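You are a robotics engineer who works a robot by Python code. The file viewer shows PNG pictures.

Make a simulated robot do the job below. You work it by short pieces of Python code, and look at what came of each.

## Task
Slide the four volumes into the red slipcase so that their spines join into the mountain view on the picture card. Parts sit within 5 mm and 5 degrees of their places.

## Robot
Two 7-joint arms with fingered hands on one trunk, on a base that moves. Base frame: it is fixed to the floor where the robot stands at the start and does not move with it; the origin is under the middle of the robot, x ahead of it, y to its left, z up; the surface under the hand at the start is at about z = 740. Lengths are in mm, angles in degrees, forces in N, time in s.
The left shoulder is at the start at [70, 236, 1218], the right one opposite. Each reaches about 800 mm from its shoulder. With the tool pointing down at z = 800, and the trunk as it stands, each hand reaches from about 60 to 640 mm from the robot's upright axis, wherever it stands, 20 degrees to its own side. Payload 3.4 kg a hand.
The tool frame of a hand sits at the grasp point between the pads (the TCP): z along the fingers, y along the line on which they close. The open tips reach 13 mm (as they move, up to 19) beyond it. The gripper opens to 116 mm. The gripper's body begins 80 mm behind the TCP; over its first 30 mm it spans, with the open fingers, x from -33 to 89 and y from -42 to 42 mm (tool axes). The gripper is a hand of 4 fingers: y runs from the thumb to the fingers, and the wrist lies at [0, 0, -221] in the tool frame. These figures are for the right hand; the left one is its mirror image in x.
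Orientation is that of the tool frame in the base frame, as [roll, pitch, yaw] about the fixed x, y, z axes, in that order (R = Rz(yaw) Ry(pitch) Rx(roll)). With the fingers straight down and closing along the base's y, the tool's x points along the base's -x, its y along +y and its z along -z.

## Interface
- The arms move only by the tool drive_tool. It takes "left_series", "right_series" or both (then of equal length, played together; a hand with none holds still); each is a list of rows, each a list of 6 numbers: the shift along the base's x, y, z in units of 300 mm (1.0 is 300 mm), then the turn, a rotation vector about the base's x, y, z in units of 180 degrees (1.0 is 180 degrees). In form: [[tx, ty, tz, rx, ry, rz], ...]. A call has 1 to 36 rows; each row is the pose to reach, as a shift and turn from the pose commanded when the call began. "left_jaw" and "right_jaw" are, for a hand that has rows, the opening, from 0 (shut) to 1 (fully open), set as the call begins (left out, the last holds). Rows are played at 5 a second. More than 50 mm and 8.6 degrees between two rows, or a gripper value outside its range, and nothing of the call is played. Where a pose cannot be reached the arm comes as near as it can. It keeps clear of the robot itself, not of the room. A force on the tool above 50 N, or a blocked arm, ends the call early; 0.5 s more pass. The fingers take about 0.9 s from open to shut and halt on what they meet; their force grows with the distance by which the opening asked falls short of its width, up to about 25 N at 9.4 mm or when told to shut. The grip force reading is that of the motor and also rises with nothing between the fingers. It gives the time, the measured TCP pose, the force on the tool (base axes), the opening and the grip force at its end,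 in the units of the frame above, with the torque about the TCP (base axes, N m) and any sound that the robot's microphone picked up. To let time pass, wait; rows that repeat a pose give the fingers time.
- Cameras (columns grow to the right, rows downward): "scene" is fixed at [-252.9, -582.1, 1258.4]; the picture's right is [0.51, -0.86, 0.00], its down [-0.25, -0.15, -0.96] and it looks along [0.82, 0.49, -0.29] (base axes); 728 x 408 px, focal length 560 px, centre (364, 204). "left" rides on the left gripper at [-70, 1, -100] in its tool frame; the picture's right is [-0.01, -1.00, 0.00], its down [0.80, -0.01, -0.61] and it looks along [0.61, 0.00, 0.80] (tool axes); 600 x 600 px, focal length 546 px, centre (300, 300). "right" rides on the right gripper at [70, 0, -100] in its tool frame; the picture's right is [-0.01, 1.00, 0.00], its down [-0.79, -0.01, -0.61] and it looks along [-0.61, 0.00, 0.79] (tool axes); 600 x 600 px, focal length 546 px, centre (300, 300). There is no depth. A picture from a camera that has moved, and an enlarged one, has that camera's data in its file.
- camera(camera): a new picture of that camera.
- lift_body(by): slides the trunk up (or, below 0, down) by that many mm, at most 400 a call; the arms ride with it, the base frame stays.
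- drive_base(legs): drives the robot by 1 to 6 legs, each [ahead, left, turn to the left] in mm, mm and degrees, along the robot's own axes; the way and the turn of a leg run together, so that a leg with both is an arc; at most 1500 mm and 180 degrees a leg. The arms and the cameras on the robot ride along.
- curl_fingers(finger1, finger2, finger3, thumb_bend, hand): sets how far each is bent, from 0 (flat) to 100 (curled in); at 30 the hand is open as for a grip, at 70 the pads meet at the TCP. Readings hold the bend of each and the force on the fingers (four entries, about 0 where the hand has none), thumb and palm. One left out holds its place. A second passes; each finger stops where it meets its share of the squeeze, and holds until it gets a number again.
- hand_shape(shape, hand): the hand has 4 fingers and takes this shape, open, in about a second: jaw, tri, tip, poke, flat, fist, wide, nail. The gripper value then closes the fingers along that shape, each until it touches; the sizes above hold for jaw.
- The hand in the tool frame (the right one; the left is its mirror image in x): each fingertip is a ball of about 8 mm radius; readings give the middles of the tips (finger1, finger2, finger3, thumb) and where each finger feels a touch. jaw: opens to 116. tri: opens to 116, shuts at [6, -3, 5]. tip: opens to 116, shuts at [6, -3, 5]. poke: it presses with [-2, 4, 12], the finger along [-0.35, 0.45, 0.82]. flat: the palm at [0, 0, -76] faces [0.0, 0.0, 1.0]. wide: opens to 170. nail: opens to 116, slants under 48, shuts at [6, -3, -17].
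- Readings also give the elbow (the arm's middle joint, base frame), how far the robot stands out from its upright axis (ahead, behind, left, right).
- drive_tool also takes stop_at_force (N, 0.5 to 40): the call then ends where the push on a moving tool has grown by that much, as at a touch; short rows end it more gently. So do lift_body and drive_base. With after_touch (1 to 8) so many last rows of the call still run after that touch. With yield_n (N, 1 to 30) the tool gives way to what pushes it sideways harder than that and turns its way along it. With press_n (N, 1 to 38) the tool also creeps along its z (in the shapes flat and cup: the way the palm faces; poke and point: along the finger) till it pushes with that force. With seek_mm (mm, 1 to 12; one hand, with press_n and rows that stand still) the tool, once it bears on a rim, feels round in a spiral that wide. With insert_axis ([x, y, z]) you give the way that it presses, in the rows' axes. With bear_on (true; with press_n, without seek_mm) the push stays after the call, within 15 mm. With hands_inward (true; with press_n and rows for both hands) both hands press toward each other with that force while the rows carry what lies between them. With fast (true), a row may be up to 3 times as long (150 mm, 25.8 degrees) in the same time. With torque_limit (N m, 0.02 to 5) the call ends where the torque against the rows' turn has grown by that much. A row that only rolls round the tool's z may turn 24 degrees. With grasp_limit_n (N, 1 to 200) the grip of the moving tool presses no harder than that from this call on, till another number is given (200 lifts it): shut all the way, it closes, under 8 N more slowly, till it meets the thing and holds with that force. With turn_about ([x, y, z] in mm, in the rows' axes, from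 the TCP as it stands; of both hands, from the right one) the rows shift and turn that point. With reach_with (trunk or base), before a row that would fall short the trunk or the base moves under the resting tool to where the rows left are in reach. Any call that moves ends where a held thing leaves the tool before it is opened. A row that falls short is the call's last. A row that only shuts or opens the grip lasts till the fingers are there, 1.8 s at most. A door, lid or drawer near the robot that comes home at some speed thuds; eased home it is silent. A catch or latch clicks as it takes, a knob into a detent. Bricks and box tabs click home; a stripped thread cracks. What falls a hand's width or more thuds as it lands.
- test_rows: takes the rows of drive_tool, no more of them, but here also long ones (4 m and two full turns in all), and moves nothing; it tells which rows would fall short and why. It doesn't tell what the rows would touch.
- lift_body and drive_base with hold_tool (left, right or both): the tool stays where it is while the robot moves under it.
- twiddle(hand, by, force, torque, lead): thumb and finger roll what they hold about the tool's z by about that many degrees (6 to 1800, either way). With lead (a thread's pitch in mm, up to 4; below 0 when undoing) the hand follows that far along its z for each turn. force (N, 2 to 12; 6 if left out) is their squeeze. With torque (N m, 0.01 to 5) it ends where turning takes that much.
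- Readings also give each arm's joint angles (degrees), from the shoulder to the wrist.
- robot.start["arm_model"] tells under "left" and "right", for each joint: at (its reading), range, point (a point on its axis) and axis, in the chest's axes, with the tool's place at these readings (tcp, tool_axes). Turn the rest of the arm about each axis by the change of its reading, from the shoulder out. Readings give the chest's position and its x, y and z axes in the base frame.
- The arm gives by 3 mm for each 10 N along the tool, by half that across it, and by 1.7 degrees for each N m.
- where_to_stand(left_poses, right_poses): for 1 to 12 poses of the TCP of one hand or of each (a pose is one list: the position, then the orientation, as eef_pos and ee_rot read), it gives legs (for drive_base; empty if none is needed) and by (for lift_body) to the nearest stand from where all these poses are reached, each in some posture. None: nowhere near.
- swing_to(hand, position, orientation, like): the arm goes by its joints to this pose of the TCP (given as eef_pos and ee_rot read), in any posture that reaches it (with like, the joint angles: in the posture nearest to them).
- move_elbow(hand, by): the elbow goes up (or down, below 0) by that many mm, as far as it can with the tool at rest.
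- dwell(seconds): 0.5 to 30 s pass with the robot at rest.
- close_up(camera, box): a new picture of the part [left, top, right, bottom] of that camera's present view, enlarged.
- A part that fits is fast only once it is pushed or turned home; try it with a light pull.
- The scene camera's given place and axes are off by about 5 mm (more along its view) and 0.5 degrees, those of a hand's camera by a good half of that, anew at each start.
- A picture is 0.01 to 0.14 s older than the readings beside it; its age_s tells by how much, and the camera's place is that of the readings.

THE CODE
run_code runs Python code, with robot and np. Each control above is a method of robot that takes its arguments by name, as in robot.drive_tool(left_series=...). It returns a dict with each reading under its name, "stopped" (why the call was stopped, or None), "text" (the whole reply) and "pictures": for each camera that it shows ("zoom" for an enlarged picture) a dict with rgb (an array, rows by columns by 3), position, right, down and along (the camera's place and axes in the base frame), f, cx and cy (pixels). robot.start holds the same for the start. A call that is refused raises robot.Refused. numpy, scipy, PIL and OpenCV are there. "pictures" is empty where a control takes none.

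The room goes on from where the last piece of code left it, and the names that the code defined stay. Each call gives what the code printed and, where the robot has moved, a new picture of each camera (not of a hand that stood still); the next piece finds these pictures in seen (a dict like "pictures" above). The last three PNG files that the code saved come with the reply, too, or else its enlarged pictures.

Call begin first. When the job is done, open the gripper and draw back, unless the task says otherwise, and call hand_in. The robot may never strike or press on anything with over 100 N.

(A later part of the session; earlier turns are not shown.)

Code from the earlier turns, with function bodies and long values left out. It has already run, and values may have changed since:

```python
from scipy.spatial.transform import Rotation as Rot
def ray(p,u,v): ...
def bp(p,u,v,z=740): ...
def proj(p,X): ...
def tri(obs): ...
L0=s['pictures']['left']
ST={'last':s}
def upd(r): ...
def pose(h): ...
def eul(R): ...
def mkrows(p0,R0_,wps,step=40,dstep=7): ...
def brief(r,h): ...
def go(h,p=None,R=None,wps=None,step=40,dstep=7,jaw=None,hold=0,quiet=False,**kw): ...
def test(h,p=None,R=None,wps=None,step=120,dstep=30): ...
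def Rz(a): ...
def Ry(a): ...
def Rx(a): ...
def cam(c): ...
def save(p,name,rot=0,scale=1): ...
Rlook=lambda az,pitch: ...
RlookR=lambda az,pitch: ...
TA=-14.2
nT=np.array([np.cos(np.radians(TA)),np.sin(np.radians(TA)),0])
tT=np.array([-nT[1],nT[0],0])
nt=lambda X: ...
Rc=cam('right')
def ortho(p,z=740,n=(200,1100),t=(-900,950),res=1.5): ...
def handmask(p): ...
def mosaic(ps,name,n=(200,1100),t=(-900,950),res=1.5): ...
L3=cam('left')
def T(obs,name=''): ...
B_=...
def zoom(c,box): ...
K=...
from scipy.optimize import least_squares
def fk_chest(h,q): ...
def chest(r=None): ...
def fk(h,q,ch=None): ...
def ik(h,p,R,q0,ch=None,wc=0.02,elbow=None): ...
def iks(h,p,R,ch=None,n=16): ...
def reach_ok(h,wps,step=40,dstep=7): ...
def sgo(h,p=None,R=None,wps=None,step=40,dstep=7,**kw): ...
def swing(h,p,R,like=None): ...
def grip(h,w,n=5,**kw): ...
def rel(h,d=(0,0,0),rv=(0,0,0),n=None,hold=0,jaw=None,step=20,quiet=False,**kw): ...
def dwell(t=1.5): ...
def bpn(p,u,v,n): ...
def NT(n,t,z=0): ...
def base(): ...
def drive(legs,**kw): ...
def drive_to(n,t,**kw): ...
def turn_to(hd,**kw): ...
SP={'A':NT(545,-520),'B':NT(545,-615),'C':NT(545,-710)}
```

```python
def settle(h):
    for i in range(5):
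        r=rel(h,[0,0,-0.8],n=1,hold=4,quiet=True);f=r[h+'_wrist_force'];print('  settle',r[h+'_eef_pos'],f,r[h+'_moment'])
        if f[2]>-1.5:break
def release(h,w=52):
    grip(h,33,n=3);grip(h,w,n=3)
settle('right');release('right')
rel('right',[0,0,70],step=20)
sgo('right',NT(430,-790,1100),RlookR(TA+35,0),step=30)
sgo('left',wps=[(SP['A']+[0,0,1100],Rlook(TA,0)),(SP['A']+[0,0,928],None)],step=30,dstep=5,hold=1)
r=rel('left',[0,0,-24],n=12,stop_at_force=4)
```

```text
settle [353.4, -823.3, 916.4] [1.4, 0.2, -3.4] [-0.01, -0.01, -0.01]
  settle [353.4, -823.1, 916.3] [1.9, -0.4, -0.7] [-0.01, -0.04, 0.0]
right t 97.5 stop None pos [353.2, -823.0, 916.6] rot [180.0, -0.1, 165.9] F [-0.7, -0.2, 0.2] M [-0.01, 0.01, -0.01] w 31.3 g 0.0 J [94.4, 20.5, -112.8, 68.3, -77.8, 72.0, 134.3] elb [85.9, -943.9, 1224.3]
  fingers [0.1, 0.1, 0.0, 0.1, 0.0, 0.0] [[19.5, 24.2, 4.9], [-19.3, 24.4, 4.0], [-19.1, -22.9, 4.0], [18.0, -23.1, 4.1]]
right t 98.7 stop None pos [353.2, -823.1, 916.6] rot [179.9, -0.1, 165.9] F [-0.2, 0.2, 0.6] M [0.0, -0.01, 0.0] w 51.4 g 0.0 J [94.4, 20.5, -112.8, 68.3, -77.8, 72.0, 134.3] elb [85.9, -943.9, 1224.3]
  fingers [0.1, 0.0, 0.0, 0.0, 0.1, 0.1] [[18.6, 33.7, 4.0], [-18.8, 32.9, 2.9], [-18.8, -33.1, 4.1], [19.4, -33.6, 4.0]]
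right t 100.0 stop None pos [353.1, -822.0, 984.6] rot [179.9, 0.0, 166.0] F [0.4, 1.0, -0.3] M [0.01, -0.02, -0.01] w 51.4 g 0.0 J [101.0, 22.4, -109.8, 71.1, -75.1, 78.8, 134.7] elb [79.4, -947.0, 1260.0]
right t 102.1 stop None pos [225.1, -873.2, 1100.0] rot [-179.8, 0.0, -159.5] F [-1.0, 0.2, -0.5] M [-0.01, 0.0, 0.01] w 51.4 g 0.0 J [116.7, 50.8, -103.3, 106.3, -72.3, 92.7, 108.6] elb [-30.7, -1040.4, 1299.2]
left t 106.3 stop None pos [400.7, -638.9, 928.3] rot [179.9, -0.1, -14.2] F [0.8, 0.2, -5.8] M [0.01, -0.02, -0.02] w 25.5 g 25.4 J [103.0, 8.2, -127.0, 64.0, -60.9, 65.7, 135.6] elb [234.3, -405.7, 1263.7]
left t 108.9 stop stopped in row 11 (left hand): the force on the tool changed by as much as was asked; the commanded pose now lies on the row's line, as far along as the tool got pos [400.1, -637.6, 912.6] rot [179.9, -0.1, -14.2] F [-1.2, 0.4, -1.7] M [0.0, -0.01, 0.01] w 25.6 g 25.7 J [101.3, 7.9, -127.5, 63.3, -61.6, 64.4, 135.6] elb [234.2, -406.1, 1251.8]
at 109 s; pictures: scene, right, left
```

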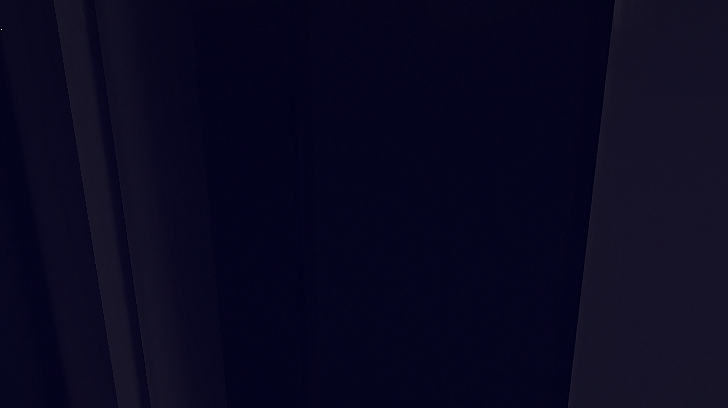

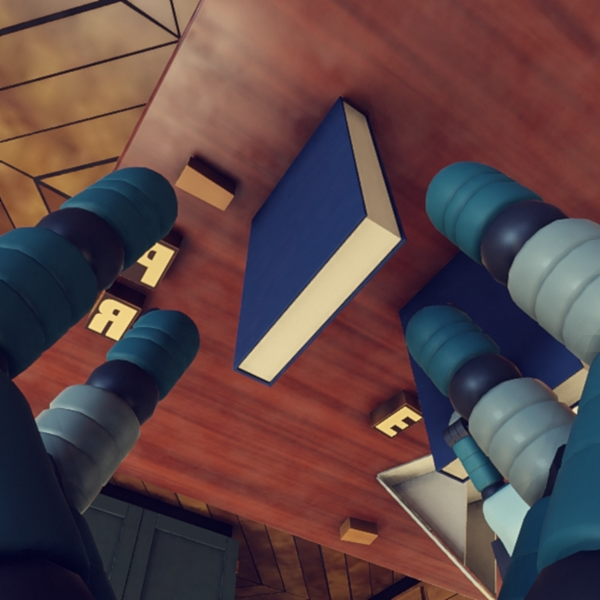

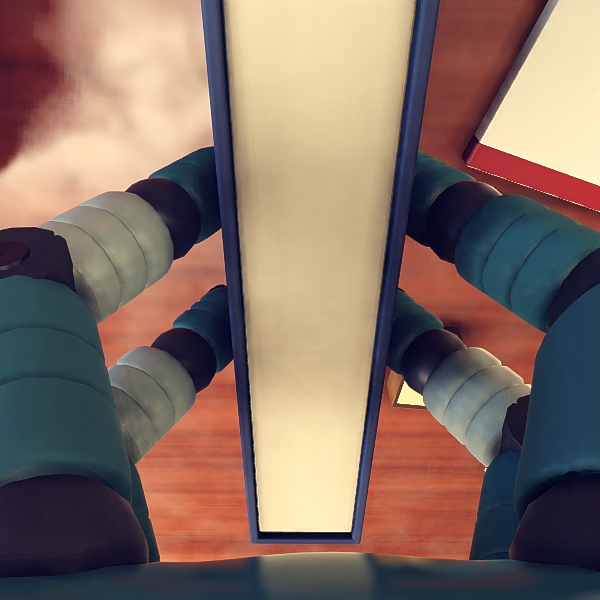

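```python
settle('left');release('left')
rel('left',[0,0,70],step=20)
sgo('left',NT(400,-380,1120),Rlook(TA-35,0),step=30)
LA1=cam('left');save(LA1,'a.png',180)
drive_to(-40,-40)
print(nt(pose('left')[0]),nt(pose('right')[0]))
Baz=81.3;Bcen=np.array([335,-118.5,0])
print('R pick');iks('right',Bcen+[0,0,898],RlookR(Baz,0))
print('R hand-over');iks('right',NT(360,-100,1020),RlookR(TA+90,90))
print('L hand-over cam down');iks('left',NT(360,20,1020),Rlook(TA-90,90))
print('L hand-over cam up');iks('left',NT(360,20,1020),Rlook(TA-90,90)@Rz(180));
```

```text
settle [400.0, -637.6, 912.6] [-0.6, 0.3, -4.1] [-0.01, -0.03, 0.03]
  settle [399.7, -637.3, 913.3] [-2.0, 0.3, -2.3] [-0.03, -0.04, -0.01]
  settle [399.6, -637.7, 913.1] [-2.4, 0.3, 1.9] [0.0, -0.03, 0.02]
left t 114.6 stop None pos [400.0, -637.8, 913.7] rot [179.9, -0.1, -14.2] F [0.1, -0.7, 0.3] M [-0.02, 0.01, 0.0] w 31.4 g 0.1 J [101.2, 7.9, -127.5, 63.2, -61.6, 64.4, 135.5] elb [235.0, -407.0, 1252.0]
  fingers [0.0, 0.1, 0.1, 0.0, 0.1, 0.1] [[-19.3, 24.4, 3.8], [19.5, 23.7, 3.4], [19.4, -21.9, 3.9], [-18.8, -22.1, 3.4]]
left t 115.8 stop None pos [400.1, -637.7, 913.7] rot [179.9, -0.1, -14.2] F [0.0, 0.1, -0.2] M [0.0, 0.01, -0.02] w 51.5 g 0.1 J [101.2, 7.9, -127.5, 63.2, -61.6, 64.4, 135.5] elb [235.0, -407.0, 1252.0]
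  fingers [0.1, 0.1, 0.0, 0.0, 0.1, 0.1] [[-18.4, 33.7, 4.0], [19.1, 33.5, 3.9], [19.1, -33.7, 3.6], [-18.7, -34.3, 5.1]]
left t 117.3 stop None pos [398.6, -638.7, 980.1] rot [179.9, -0.1, -14.2] F [0.3, 0.1, 0.4] M [-0.02, 0.02, 0.01] w 51.5 g 0.1 J [108.5, 10.1, -124.6, 66.5, -59.4, 70.6, 135.9] elb [228.6, -396.8, 1289.9]
left t 119.6 stop None pos [294.3, -464.0, 1119.6] rot [179.8, -0.3, -49.0] F [1.8, -0.7, -0.2] M [-0.03, -0.03, -0.01] w 51.5 g 0.0 J [138.3, 51.9, -122.8, 113.5, -61.7, 86.1, 108.0] elb [150.7, -191.2, 1347.4]
drive stop None [-48.5 -31.4 -14.9] nt [-39. -42.   0.] out [512.0, 263.0, 511.0, 499.0] FL [1.3, 0.0, 0.1] FR [0.5, -0.3, 0.3]
[ 381.  161. 1119.] [ 410. -253. 1100.]
R pick
[  86.   14. -103.   99.  -96.   76.   80.] margin 37 elbow [ 211.8 -387.3 1193.7]
[  83.   15. -100.   99.   81.  -79. -101.] margin 36 elbow [ 209.  -389.5 1179.2]
R hand-over
[ 27.  57. -51. 108. -27.  50. -10.] margin 36 elbow [  -7.4 -512.9 1076. ]
[  94.   56. -132.  108. -151.  -50.  127.] margin 13 elbow [  71.4 -530.9 1210.3]
[   2.   18.   -5.  108.  106.  -80. -163.] margin 9 elbow [ -26.7 -369.2  958.2]
[ 26.  56. -50. 108. 152. -50. 171.] margin 1 elbow [  -8.4 -511.4 1073.5]
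L hand-over cam down
[ 25.  61. -50. 109. -24.  50. -13.] margin 35 elbow [ 218.7  375.3 1085.8]
[  94.   60. -132.  109. -154.  -50.  128.] margin 10 elbow [ 290.6  355.  1208. ]
[  -0.   19.   -2.  109.  107.  -82. -163.] margin 9 elbow [129.9 253.8 958. ]
[ 21.  59. -44. 109. 152. -51. 170.] margin 2 elbow [ 212.2  372.6 1075.6]
L hand-over cam up
[  1.  28.  -8. 109. 115. -73.  14.] margin 35 elbow [144.  290.9 975.3]
[  68.   66. -101.  109.    6.   47.  144.] margin 28 elbow [ 263.9  374.4 1160.6]
[  -0.   22.   -4.  109.  -70.   78. -164.] margin 8 elbow [134.7 267.7 963.5]
[  90.   61. -128.  109. -157.  -50.  -49.] margin 7 elbow [ 286.6  359.1 1200.6]
at 123 s; pictures: scene, right, left, a.png
```

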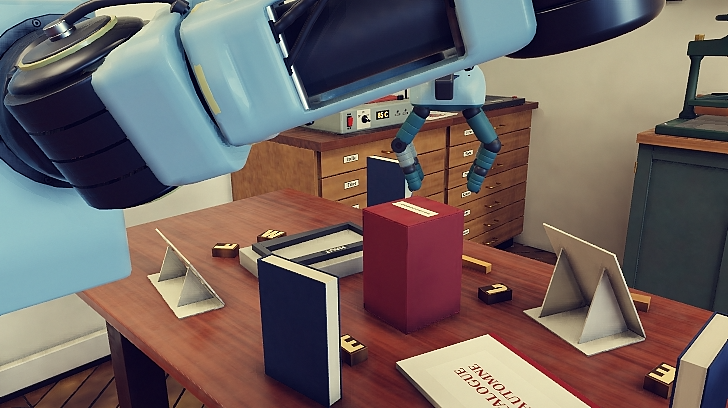

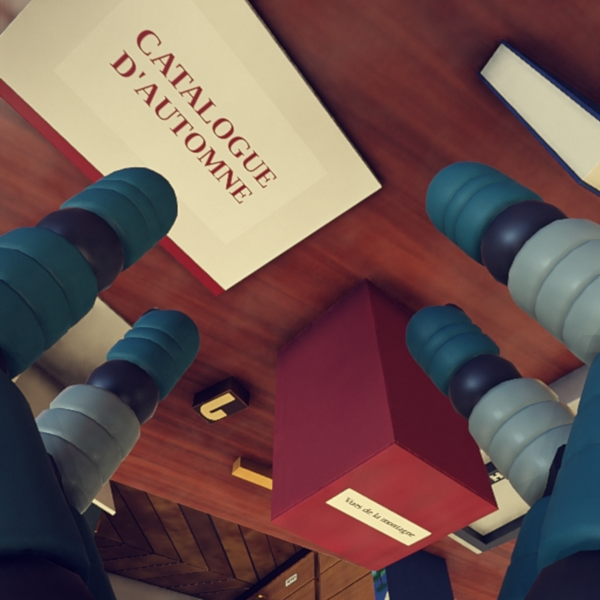

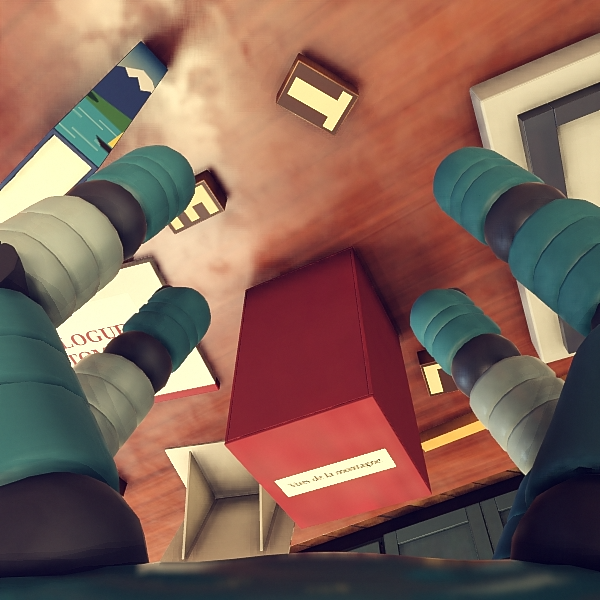

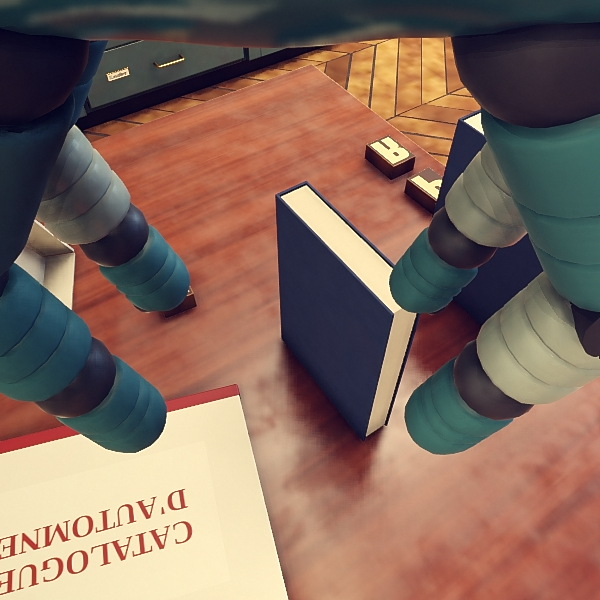

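```python
for k in K: print(proj(seen['right'],k),proj(seen['left'],k))
r=sgo('right',wps=[(Bcen+[0,0,1060],RlookR(Baz,0)),(Bcen+[0,0,975],None)],hold=2,jaw=54/116)
p=cam('right')
for k in B_: print(proj(p,k))
```

```text
[396.8 439.2] [225. 447.]
[499.9 505.7] [374.2 398.3]
[273.5 516.3] [301.3 531. ]
[375.  567.2] [431.1 497.4]
right t 127.1 stop None pos [337.4, -118.9, 975.4] rot [179.9, 0.2, -98.7] F [0.6, 0.6, 0.2] M [0.0, 0.0, 0.03] w 53.8 g 0.0 J [101.2, 14.7, -104.1, 102.3, -81.6, 76.5, 79.1] elb [207.8, -389.4, 1263.2]
[ 381.9 -106.5]
[ 235.2 -120.5]
[350.3 379.2]
[267.2 374.7]
at 127 s; pictures: scene, right
```

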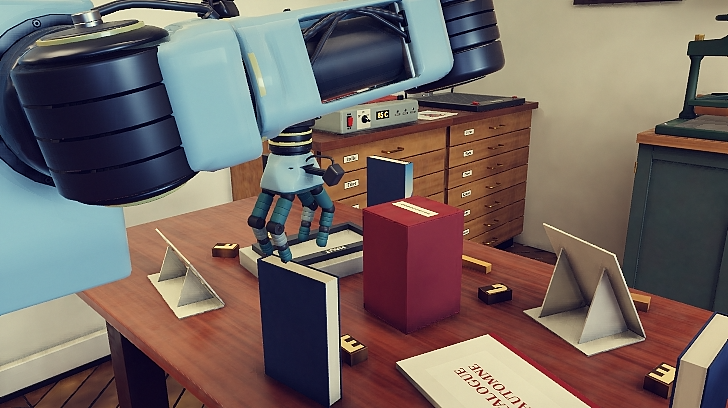

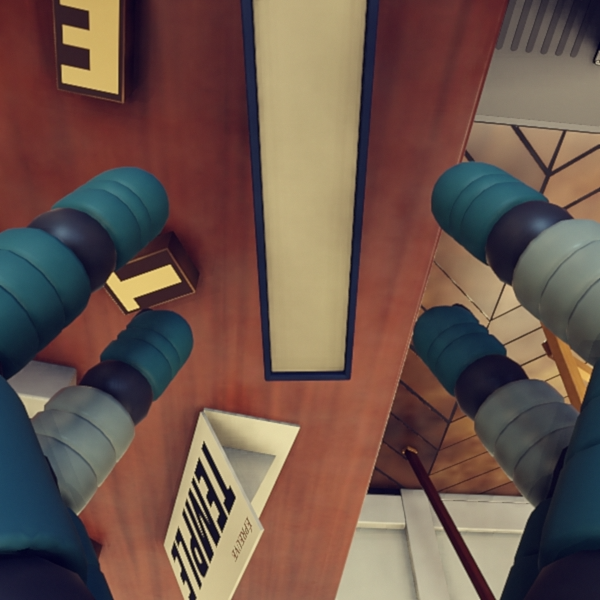

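```python
r=sgo('right',Bcen+[0,0,898],RlookR(Baz,0),step=15,stop_at_force=5,hold=2)
assert not r['stopped']
grip('right',0)
pB=pose('right')[0]
rel('right',[0,0,60],step=15)
wpsR=[(NT(360,-100,1060),RlookR(TA+90,0)),(NT(360,-110,1050),RlookR(TA+90,45)),(NT(360,-110,1030),RlookR(TA+90,90))]
print(reach_ok('right',wpsR,30,5))
wpsL=[(NT(370,230,1100),Rlook(TA-90,0)),(NT(360,200,1060),Rlook(TA-90,45)),(NT(360,170,1030),Rlook(TA-90,90))]
print(reach_ok('left',wpsL,30,6))
```

```text
right t 130.8 stop None pos [334.6, -118.2, 897.0] rot [179.9, -0.2, -98.8] F [0.3, -0.6, -0.2] M [-0.02, -0.01, -0.01] w 53.8 g 0.0 J [94.3, 11.3, -111.8, 99.0, -89.3, 68.8, 80.7] elb [214.0, -374.9, 1229.5]
right t 133.0 stop None pos [334.3, -118.2, 896.5] rot [179.9, -0.2, -98.7] F [-0.8, 0.1, -0.4] M [-0.01, 0.03, 0.05] w 26.9 g 24.8 J [94.2, 11.3, -111.8, 99.0, -89.2, 68.8, 80.6] elb [218.7, -376.0, 1228.4]
  fingers [23.0, 22.8, 21.1, 0.1, 23.8, 0.0] [[18.9, 20.3, 4.2], [-19.2, 18.7, 3.7], [-18.2, -20.3, 4.2], [19.3, -19.8, 4.3]]
right t 134.3 stop None pos [332.6, -117.3, 957.1] rot [-180.0, -0.1, -98.8] F [0.5, 0.3, -5.4] M [0.03, 0.01, 0.04] w 26.9 g 25.3 J [99.8, 13.7, -106.4, 102.7, -83.8, 74.4, 80.6] elb [209.5, -386.6, 1260.5]
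True
True
at 134 s; pictures: scene, right
```

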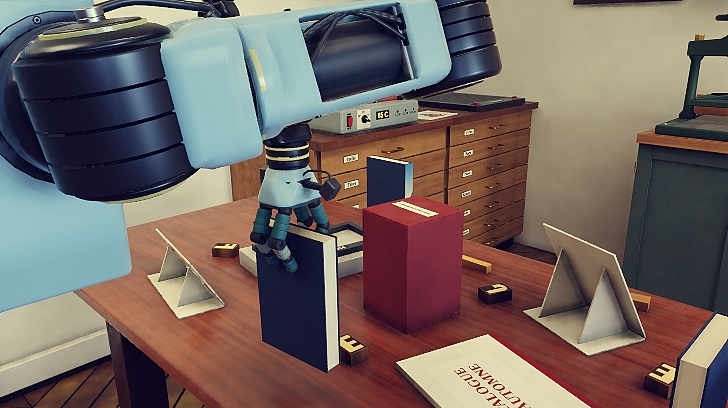

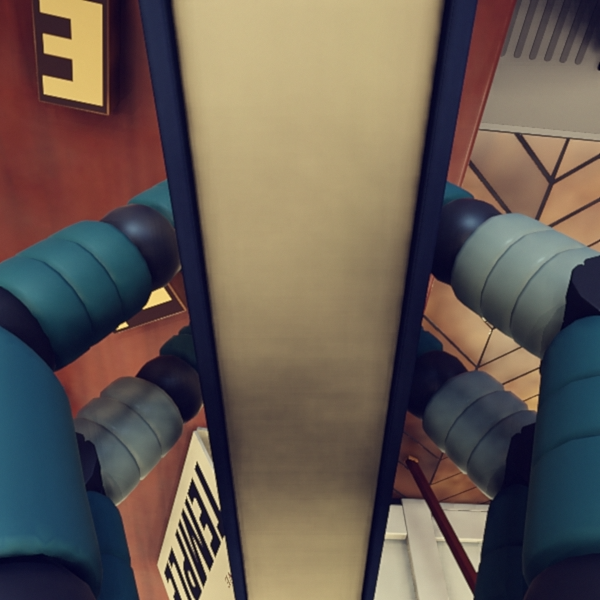

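```python
go('left',wps=wpsL,step=30,dstep=6,jaw=60/116)
go('right',wps=wpsR,step=30,dstep=5,hold=2)
dwell()
```

```text
left t 140.8 stop None pos [389.6, 75.9, 1031.6] rot [119.2, -89.7, -43.0] F [0.2, 0.0, 0.2] M [0.01, -0.01, 0.01] w 60.0 g 0.2 J [94.9, 80.1, -128.3, 99.6, 6.9, 71.7, -35.0] elb [218.5, 413.2, 1201.9]
right t 147.1 stop None pos [321.7, -195.0, 1029.9] rot [-108.0, 89.8, -32.7] F [-0.4, 0.4, -5.9] M [-0.32, 0.06, -0.01] w 27.3 g 24.8 J [48.2, 65.2, -75.0, 110.4, -8.9, 46.2, -22.3] elb [4.1, -537.5, 1125.8]
dwell L [-0.7, -0.4, -0.3] [0.02, 0.01, -0.01] R [-0.4, 1.0, -5.9] [-0.31, 0.09, 0.01]
at 149 s; pictures: scene, right, left
```

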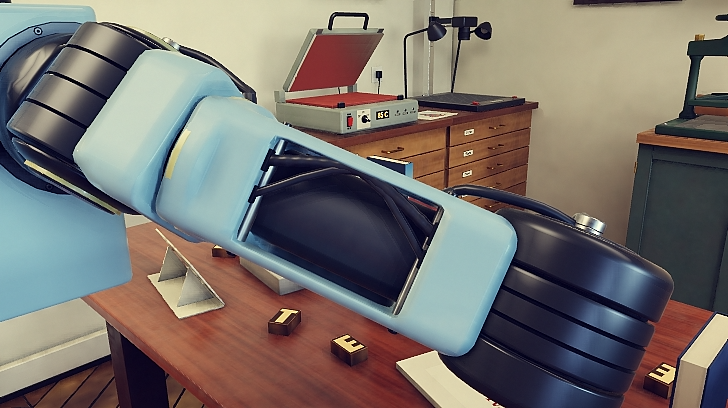

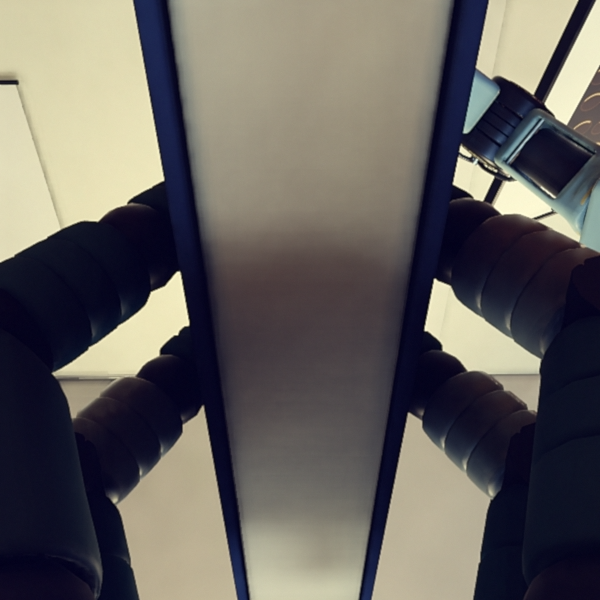

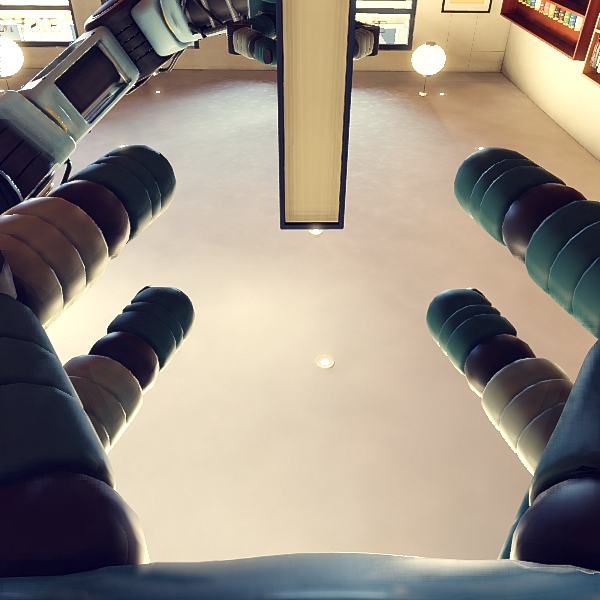

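```python
pr,Rr=pose('right');p=seen['left']
for sy in(-1,1):
    X=pr+Rr@np.array([-68.5,sy*14.75,pB[2]-740]);print(nt(X),proj(p,X))
tgt=pr+Rr@np.array([0,0,pB[2]-740-38]);print(nt(tgt))
r=sgo('left',tgt+60*tT,Rlook(TA-90,90),step=20,hold=2)
```

```text
[ 376.   47. 1099.] [334.7 245.7]
[ 347.   47. 1099.] [272.7 245.4]
[ 361.    9. 1030.]
left t 151.2 stop None pos [367.1, -20.8, 1030.6] rot [-16.5, -89.7, 92.1] F [-0.8, -0.9, -0.9] M [-0.04, 0.01, -0.01] w 60.0 g 0.0 J [89.4, 70.7, -123.4, 108.3, 13.3, 55.8, -40.2] elb [251.7, 388.5, 1194.4]
at 151 s; pictures: scene, right, left
```

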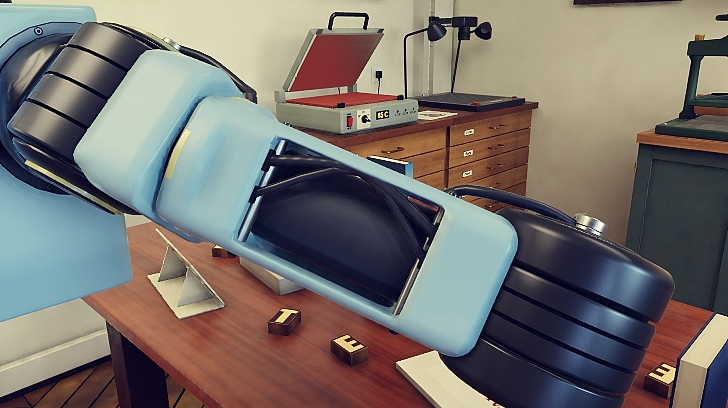

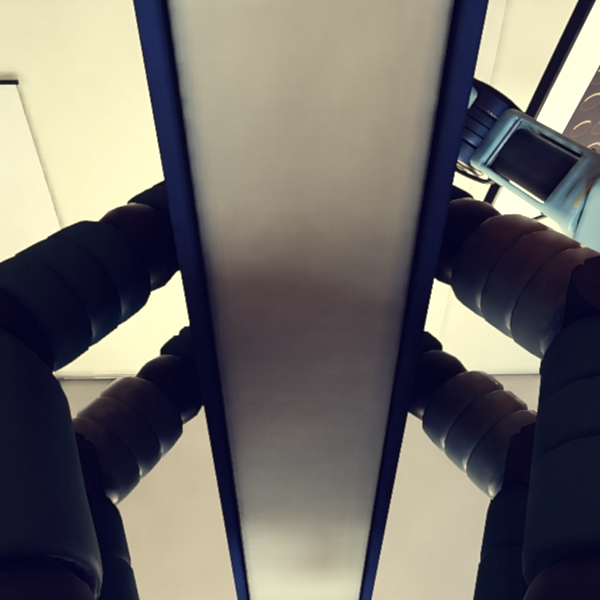

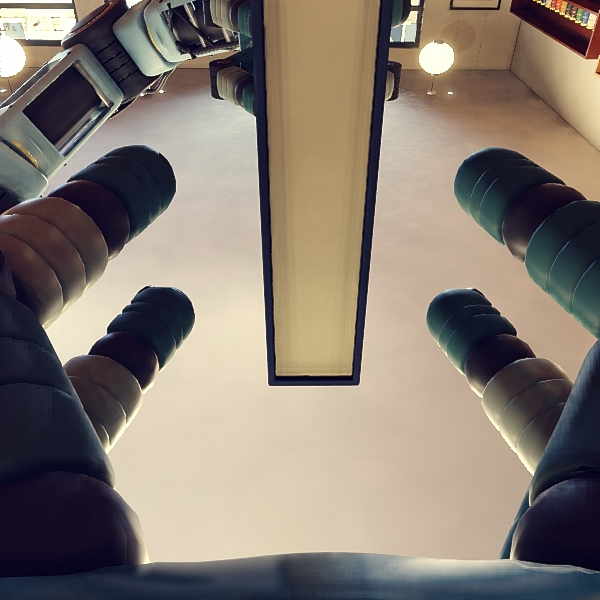

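```python
def pt_from_width(p,u1,u2,v,Tk=29.5):
    dep=p['f']*Tk/abs(u2-u1);u=(u1+u2)/2
    return np.array(p['position'])+dep*(np.array(p['along'])+np.array(p['right'])*(u-p['cx'])/p['f']+np.array(p['down'])*(v-p['cy'])/p['f'])
p=seen['left']
def edges_row(p,v,lo,hi):
    g=np.asarray(p['rgb']).astype(float)[max(0,v-1):v+2].mean(0).mean(1)
    dg=np.diff(g);seg=dg[lo:hi]
    pk=[i for i in range(1,len(seg)-1) if abs(seg[i])>15 and abs(seg[i])>=abs(seg[i-1]) and abs(seg[i])>abs(seg[i+1])]
    return [(round(lo+1+(np.arange(i-1,i+2)*np.abs(seg[i-1:i+2])).sum()/np.abs(seg[i-1:i+2]).sum(),1),int(seg[i])) for i in pk]
P=[]
for v in (130,200,280,370):
    e=edges_row(p,v,240,400);print(v,e)
    X=pt_from_width(p,e[0][0],e[-1][0],v+.5);P.append(X);print([round(x,1) for x in (X@nT,X@tT,X[2])])
print(nt(pt_from_width(p,268,360,386)),nt(pose('right')[0]),nt(pose('left')[0]))
```

```text
130 [(np.float64(256.7), -128), (np.float64(267.6), 55), (np.float64(370.1), -73), (np.float64(382.0), 188)]
[np.float64(364.2), np.float64(41.4), np.float64(1006.7)]
200 [(np.float64(260.1), -156), (np.float64(269.8), 67), (np.float64(365.2), -61), (np.float64(376.0), 162)]
[np.float64(364.4), np.float64(42.0), np.float64(1024.6)]
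280 [(np.float64(263.6), -101), (np.float64(272.8), 85), (np.float64(359.0), -89), (np.float64(360.5), 21), (np.float64(368.8), 123)]
[np.float64(364.5), np.float64(42.9), np.float64(1048.9)]
370 [(np.float64(267.9), -152), (np.float64(275.8), 79), (np.float64(352.3), -88), (np.float64(360.9), 136)]
[np.float64(364.8), np.float64(43.8), np.float64(1083.3)]
[ 365.   46. 1089.] [ 360. -110. 1030.] [ 361.   70. 1031.]
at 151 s; pictures: none, as the robot has not moved
```

```python
r=sgo('left',NT(361.5,6,1025),Rlook(TA-90,92),step=12,stop_at_force=5,hold=2)
assert not r['stopped']
grip('left',0);dwell()
```

```text
left t 154.3 stop None pos [352.2, -83.8, 1023.6] rot [8.7, -88.2, 67.3] F [0.5, 0.3, 0.0] M [-0.03, -0.03, 0.02] w 60.0 g 0.1 J [82.7, 62.1, -118.1, 110.0, 20.3, 47.1, -46.6] elb [278.2, 358.4, 1180.0]
left t 156.7 stop None pos [352.1, -83.9, 1023.9] rot [6.2, -88.0, 69.7] F [-0.2, -0.7, 1.3] M [-0.05, -0.04, -0.03] w 24.9 g 25.5 J [82.7, 62.1, -118.0, 109.9, 20.3, 47.1, -46.7] elb [282.8, 359.8, 1181.9]
  fingers [23.0, 22.7, 21.2, 0.0, 24.4, 0.0] [[-19.3, 19.5, 4.6], [20.0, 19.7, 4.1], [19.7, -19.6, 4.6], [-19.1, -18.5, 3.7]]
dwell L [0.3, -1.3, 0.9] [-0.03, -0.03, -0.06] R [0.9, 0.3, -6.3] [-0.37, 0.15, 0.02]
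at 158 s; pictures: scene, right, left
```

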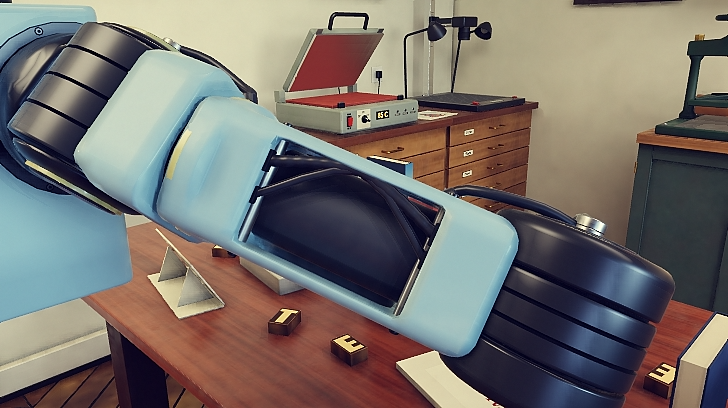

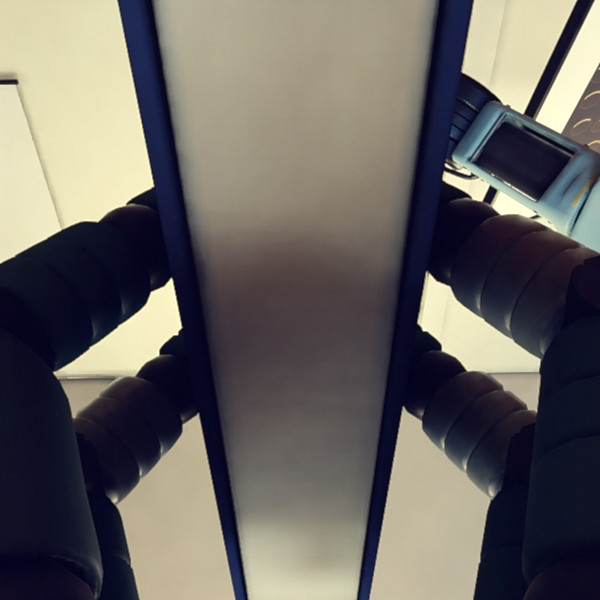

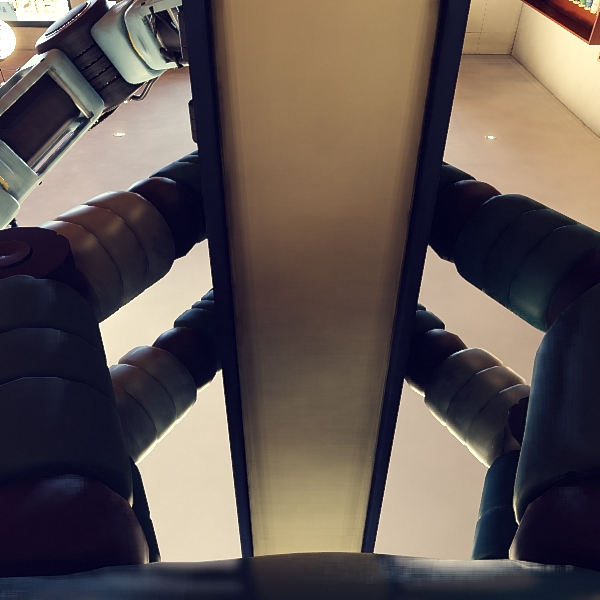

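```python
grip('right',60,n=4);dwell()
assert ST['last']['left_wrist_force'][2]<-3.5
sgo('right',NT(360,-185,1050),None,step=20)
sgo('left',wps=[(NT(365,80,1090),Rlook(TA-90,45)),(NT(375,130,1150),Rlook(TA-90,0))],step=30,dstep=5)
sgo('right',wps=[(NT(360,-250,1130),RlookR(TA+90,40)),(NT(360,-300,1150),RlookR(TA+70,0))],step=30,dstep=6)
```

```text
right t 160.0 stop None pos [321.9, -195.0, 1030.4] rot [30.8, 89.9, 106.2] F [0.9, -0.3, 0.2] M [0.0, 0.01, 0.01] w 59.4 g 0.0 J [48.3, 65.2, -75.0, 110.4, -8.8, 46.3, -22.1] elb [4.1, -537.5, 1125.8]
  fingers [0.0, 0.1, 0.0, 0.0, 0.1, 0.1] [[19.6, 36.8, 3.8], [-19.0, 37.7, 4.4], [-18.8, -38.7, 5.2], [19.0, -38.1, 3.3]]
dwell L [0.0, 0.6, 0.9] [0.32, -0.06, 0.0] R [-0.1, 0.2, 0.3] [0.03, 0.04, 0.0]
Traceback (most recent call last):
  File "code32", line 3, in <module>
    assert ST['last']['left_wrist_force'][2]<-3.5
           ^^^^^^^^^^^^^^^^^^^^^^^^^^^^^^^^^^^^^^
AssertionError
at 162 s; pictures: scene, right, left
```

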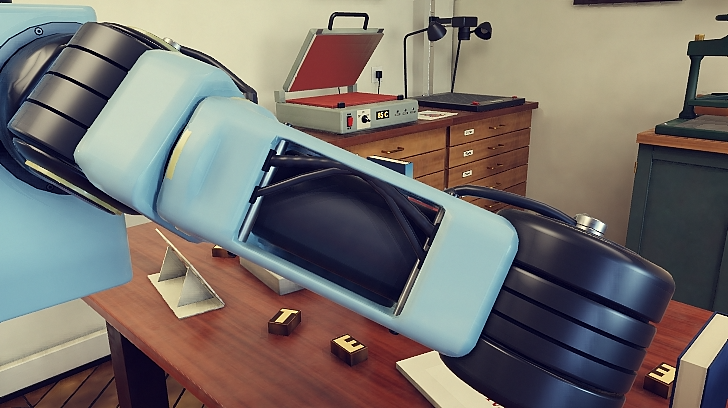

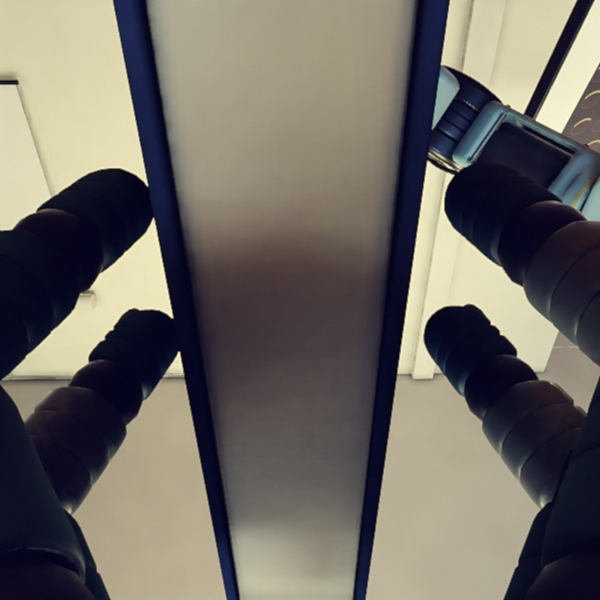

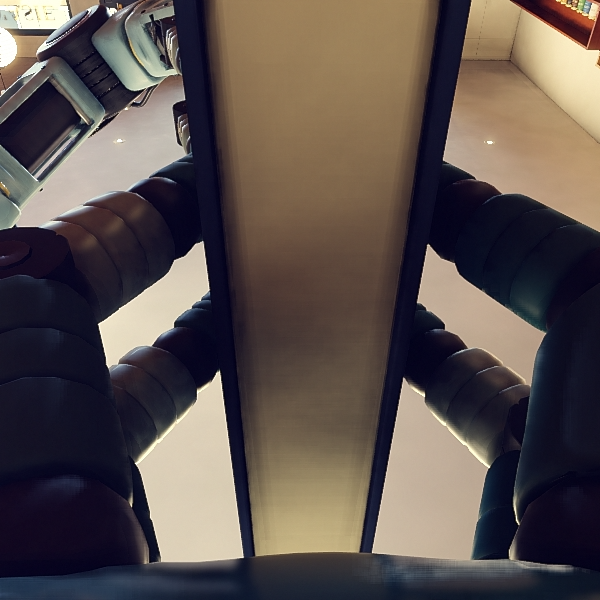

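```python
sgo('right',NT(360,-185,1050),None,step=20)
dwell()
sgo('left',wps=[(NT(365,80,1090),Rlook(TA-90,45)),(NT(375,130,1150),Rlook(TA-90,0))],step=30,dstep=5)
sgo('right',wps=[(NT(360,-250,1130),RlookR(TA+90,40)),(NT(360,-300,1150),RlookR(TA+70,0))],step=30,dstep=6)
dwell()
```

```text
right t 163.0 stop None pos [303.7, -267.5, 1051.6] rot [56.5, 90.0, 131.8] F [-1.1, -0.2, 0.3] M [0.01, 0.0, 0.02] w 59.8 g 0.1 J [47.7, 75.3, -71.7, 108.3, -5.6, 58.1, -21.7] elb [-34.9, -546.2, 1154.2]
dwell L [0.5, 0.1, -0.6] [0.35, -0.06, 0.02] R [-0.1, -0.3, 0.3] [0.02, -0.02, 0.0]
left t 169.0 stop None pos [396.5, 33.7, 1150.0] rot [179.8, -0.4, -104.2] F [0.8, -0.1, -5.1] M [-0.01, -0.02, 0.01] w 24.7 g 25.0 J [141.6, 45.7, -120.9, 110.3, -54.9, 87.6, 54.9] elb [262.4, 311.5, 1368.4]
right t 173.0 stop None pos [275.4, -379.7, 1149.2] rot [179.9, 0.3, -123.9] F [-0.4, 0.2, 1.0] M [-0.01, -0.02, 0.0] w 59.8 g 0.0 J [99.0, 62.3, -71.2, 114.0, -74.3, 112.0, 74.4] elb [44.0, -541.9, 1249.3]
dwell L [-0.4, -0.8, -6.3] [-0.04, -0.01, -0.01] R [0.5, 0.1, -0.6] [0.01, -0.01, 0.03]
at 175 s; pictures: scene, right, left
```

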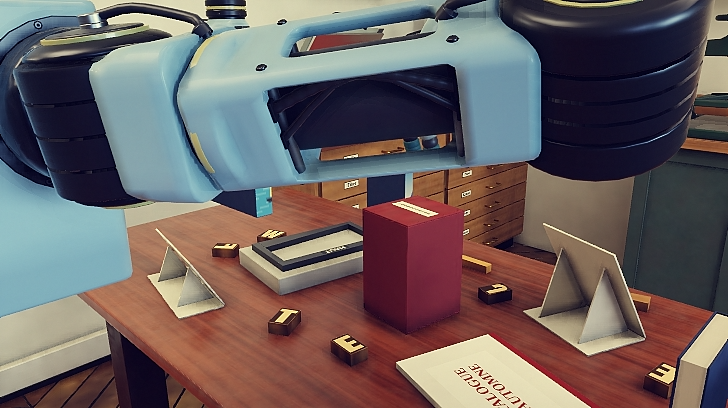

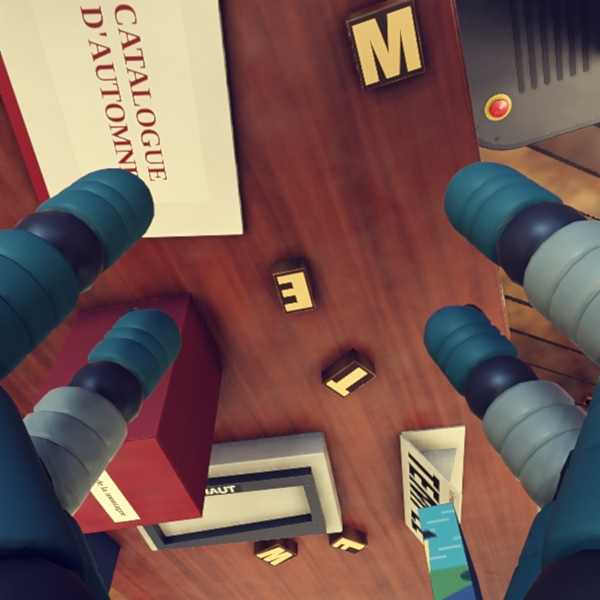

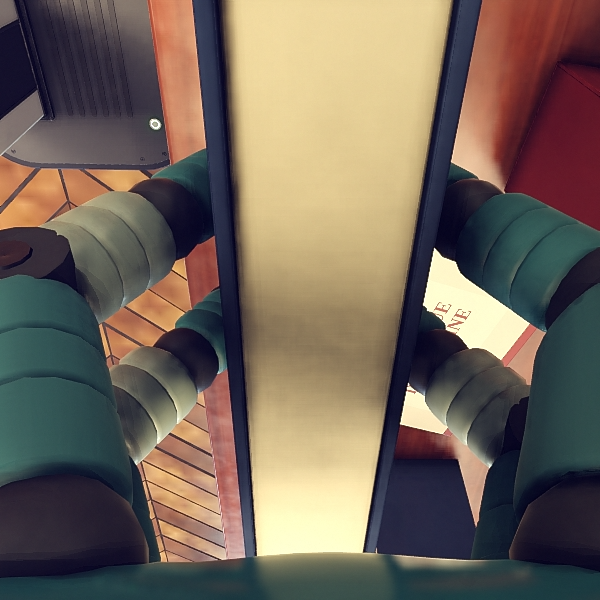

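```python
sgo('right',NT(365,-200,1120),RlookR(TA+90,35),step=30,dstep=6,jaw=1.0,hold=2)
V1=cam('right');P1=pose('left');save(V1,'a.png')
sgo('left',NT(385,130,1150),Rlook(TA,0),dstep=5,hold=2)
V2=cam('right');P2=pose('left')
```

```text
right t 176.4 stop None pos [306.0, -284.1, 1119.5] rot [-180.0, 34.6, -104.6] F [0.4, 0.5, -1.1] M [-0.01, -0.04, -0.03] w 114.3 g 0.1 J [82.7, 68.4, -65.6, 118.3, -62.3, 79.6, 51.1] elb [19.0, -549.0, 1210.5]
left t 180.7 stop None pos [404.0, 32.8, 1151.5] rot [179.9, 0.2, -14.6] F [1.2, 0.3, -5.4] M [-0.01, -0.02, -0.01] w 24.8 g 25.0 J [144.2, 43.0, -124.7, 108.4, -53.0, 85.9, 142.2] elb [257.0, 304.7, 1378.0]
at 181 s; pictures: scene, right, left, a.png
```

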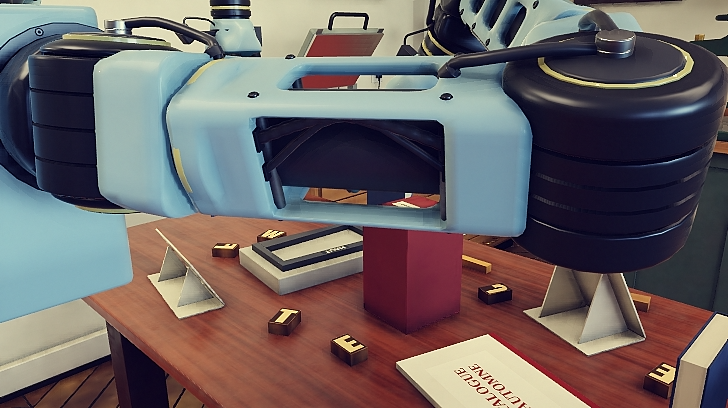

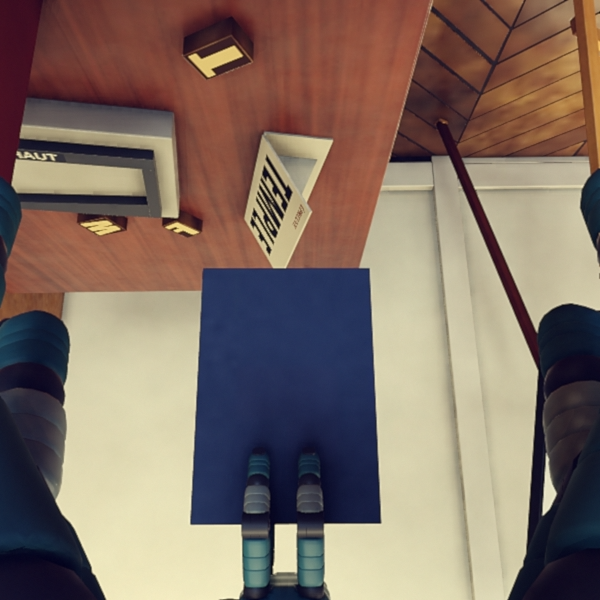

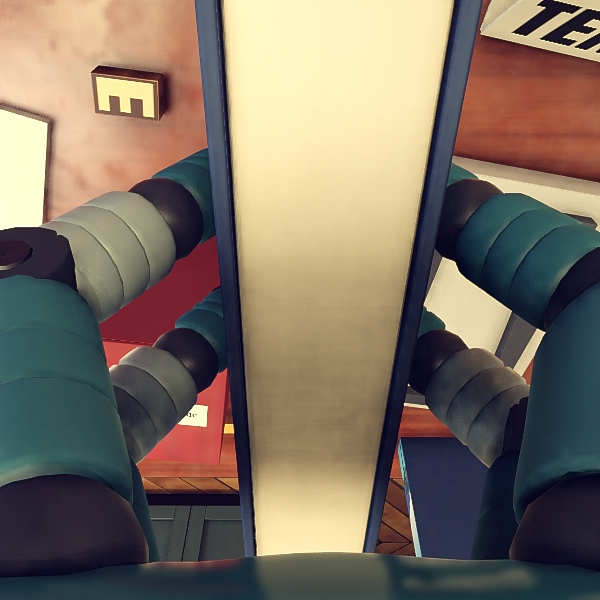

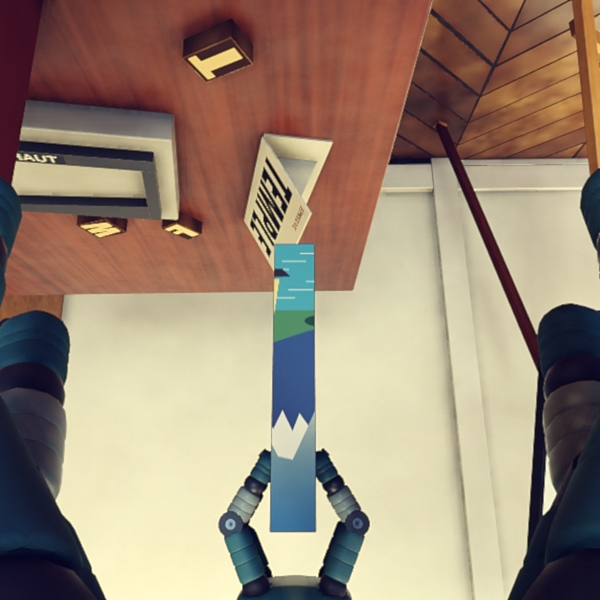

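```python
BW,BT,BH=137.,29.5,198.
def fit_inhand(obs,R0b,p0b,dims=None):
    # obs: (pic,(p,R) of tool,(sx,sy,sz),u,v)
    def model(x):
        return x[:3],Rot.from_rotvec(np.radians(x[3:6])).as_matrix()@R0b
    def f(x):
        c,Rb_=model(x);e=[]
        for pic,(p,R),sg,u,v in obs:
            X=p+R@(c+Rb_@(np.array(sg)*np.array([BW,BT,BH])/2));e+=list(proj(pic,X)-[u,v])
        return np.array(e)
    o=least_squares(f,np.r_[p0b,0,0,0]);print('fit',o.x,'res',o.fun);return model(o.x)
obs=[(V2,P2,(1,-1,-1),203,268),(V2,P2,(-1,-1,-1),369.5,268),(V2,P2,(1,-1,1),191,525),(V2,P2,(-1,-1,1),381.5,524),
(V1,P1,(1,1,-1),275,243),(V1,P1,(1,-1,-1),314,243),(V1,P1,(1,1,1),270,532),(V1,P1,(1,-1,1),316,532)]
cB,RB=fit_inhand(obs,Rlook(0,0).T,[0,0,60])
sgo('right',wps=[(NT(330,-300,1160),RlookR(TA+70,0))],step=30,dstep=6)
drive_to(-20,-700)
```

```text
fit [-0.6  3.6 57.7 -0.2  0.5 -1.8] res [ 1.3  3.1 -1.8 -0.4  0.7 -0.4 -1.5 -0.2  0.4  1.5  0.8  0.9  0.2 -1.6
  0.3 -1.2]
right t 182.9 stop None pos [244.9, -371.5, 1159.7] rot [179.8, -0.1, -124.0] F [-0.5, 0.7, 1.2] M [0.01, 0.01, -0.03] w 114.3 g 0.1 J [105.0, 65.2, -73.3, 118.9, -68.4, 112.9, 78.1] elb [26.0, -544.0, 1253.6]
drive stop None [-186.7 -693.7  -14.2] nt [ -11. -718.    0.] out [467.0, 263.0, 482.0, 540.0] FL [-0.1, 0.8, -5.8] FR [0.4, 0.5, -0.9]
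at 187 s; pictures: scene, right, left
```

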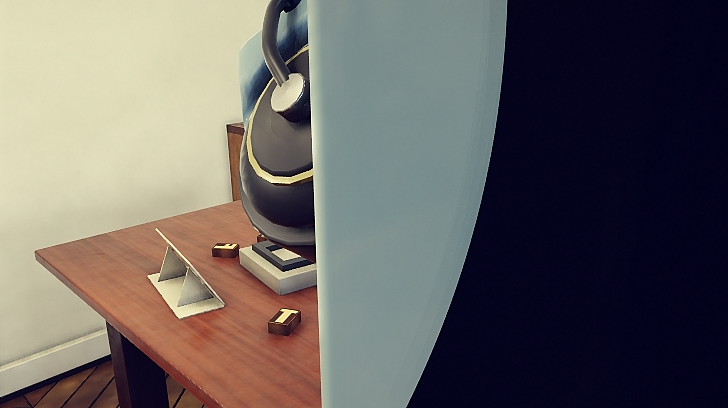

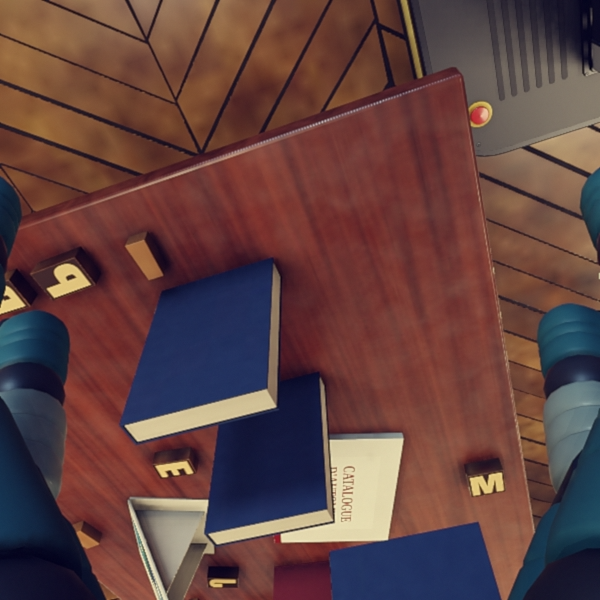

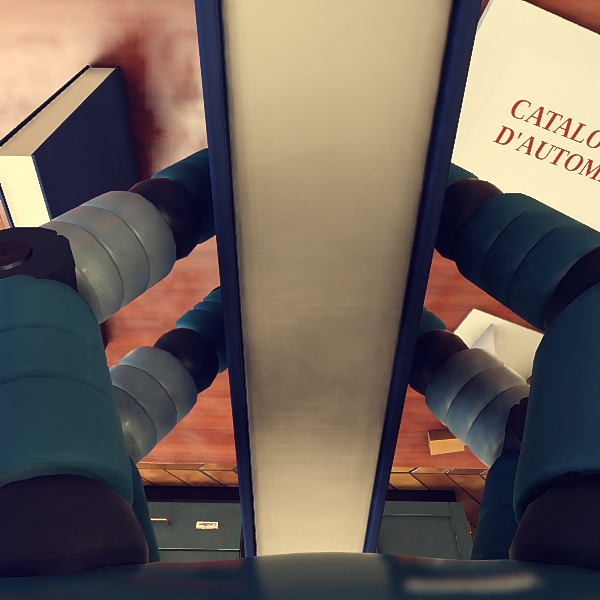

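```python
sgo('left',wps=[(SP['B']+[0,0,1130],Rlook(TA,0))],step=30,dstep=5,hold=1)
r=sgo('left',SP['B']+[0,0,915],None,step=20,stop_at_force=5,hold=1)
assert not r['stopped']
r=rel('left',[0,0,-26],n=13,stop_at_force=4)
assert r['stopped']
settle('left')
```

```text
left t 189.7 stop None pos [376.6, -731.4, 1128.5] rot [-179.8, -0.3, -14.4] F [1.6, 0.1, -5.1] M [-0.03, -0.02, 0.0] w 24.9 g 25.0 J [123.3, 13.7, -120.6, 63.6, -52.2, 87.3, 129.8] elb [176.5, -495.2, 1347.2]
left t 198.9 stop None pos [377.7, -731.5, 916.7] rot [-179.8, -0.3, -14.4] F [-0.2, 0.1, -5.6] M [0.0, 0.0, -0.01] w 24.8 g 25.5 J [103.5, 13.6, -127.2, 69.1, -63.7, 64.5, 134.9] elb [207.2, -502.0, 1256.4]
left t 201.7 stop stopped in row 11 (left hand): the force on the tool changed by as much as was asked; the commanded pose now lies on the row's line, as far along as the tool got pos [377.0, -730.0, 900.7] rot [-179.9, -0.2, -14.4] F [0.4, -0.1, -5.9] M [0.0, 0.03, -0.02] w 24.8 g 25.0 J [101.6, 13.2, -127.7, 68.1, -64.4, 63.2, 134.7] elb [208.0, -504.4, 1247.3]
  settle [378.0, -729.2, 899.4] [0.5, -0.9, -4.5] [0.03, 0.02, -0.05]
  settle [377.6, -729.3, 899.4] [1.5, -1.2, -0.6] [0.02, 0.03, 0.02]
at 204 s; pictures: scene, left
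```

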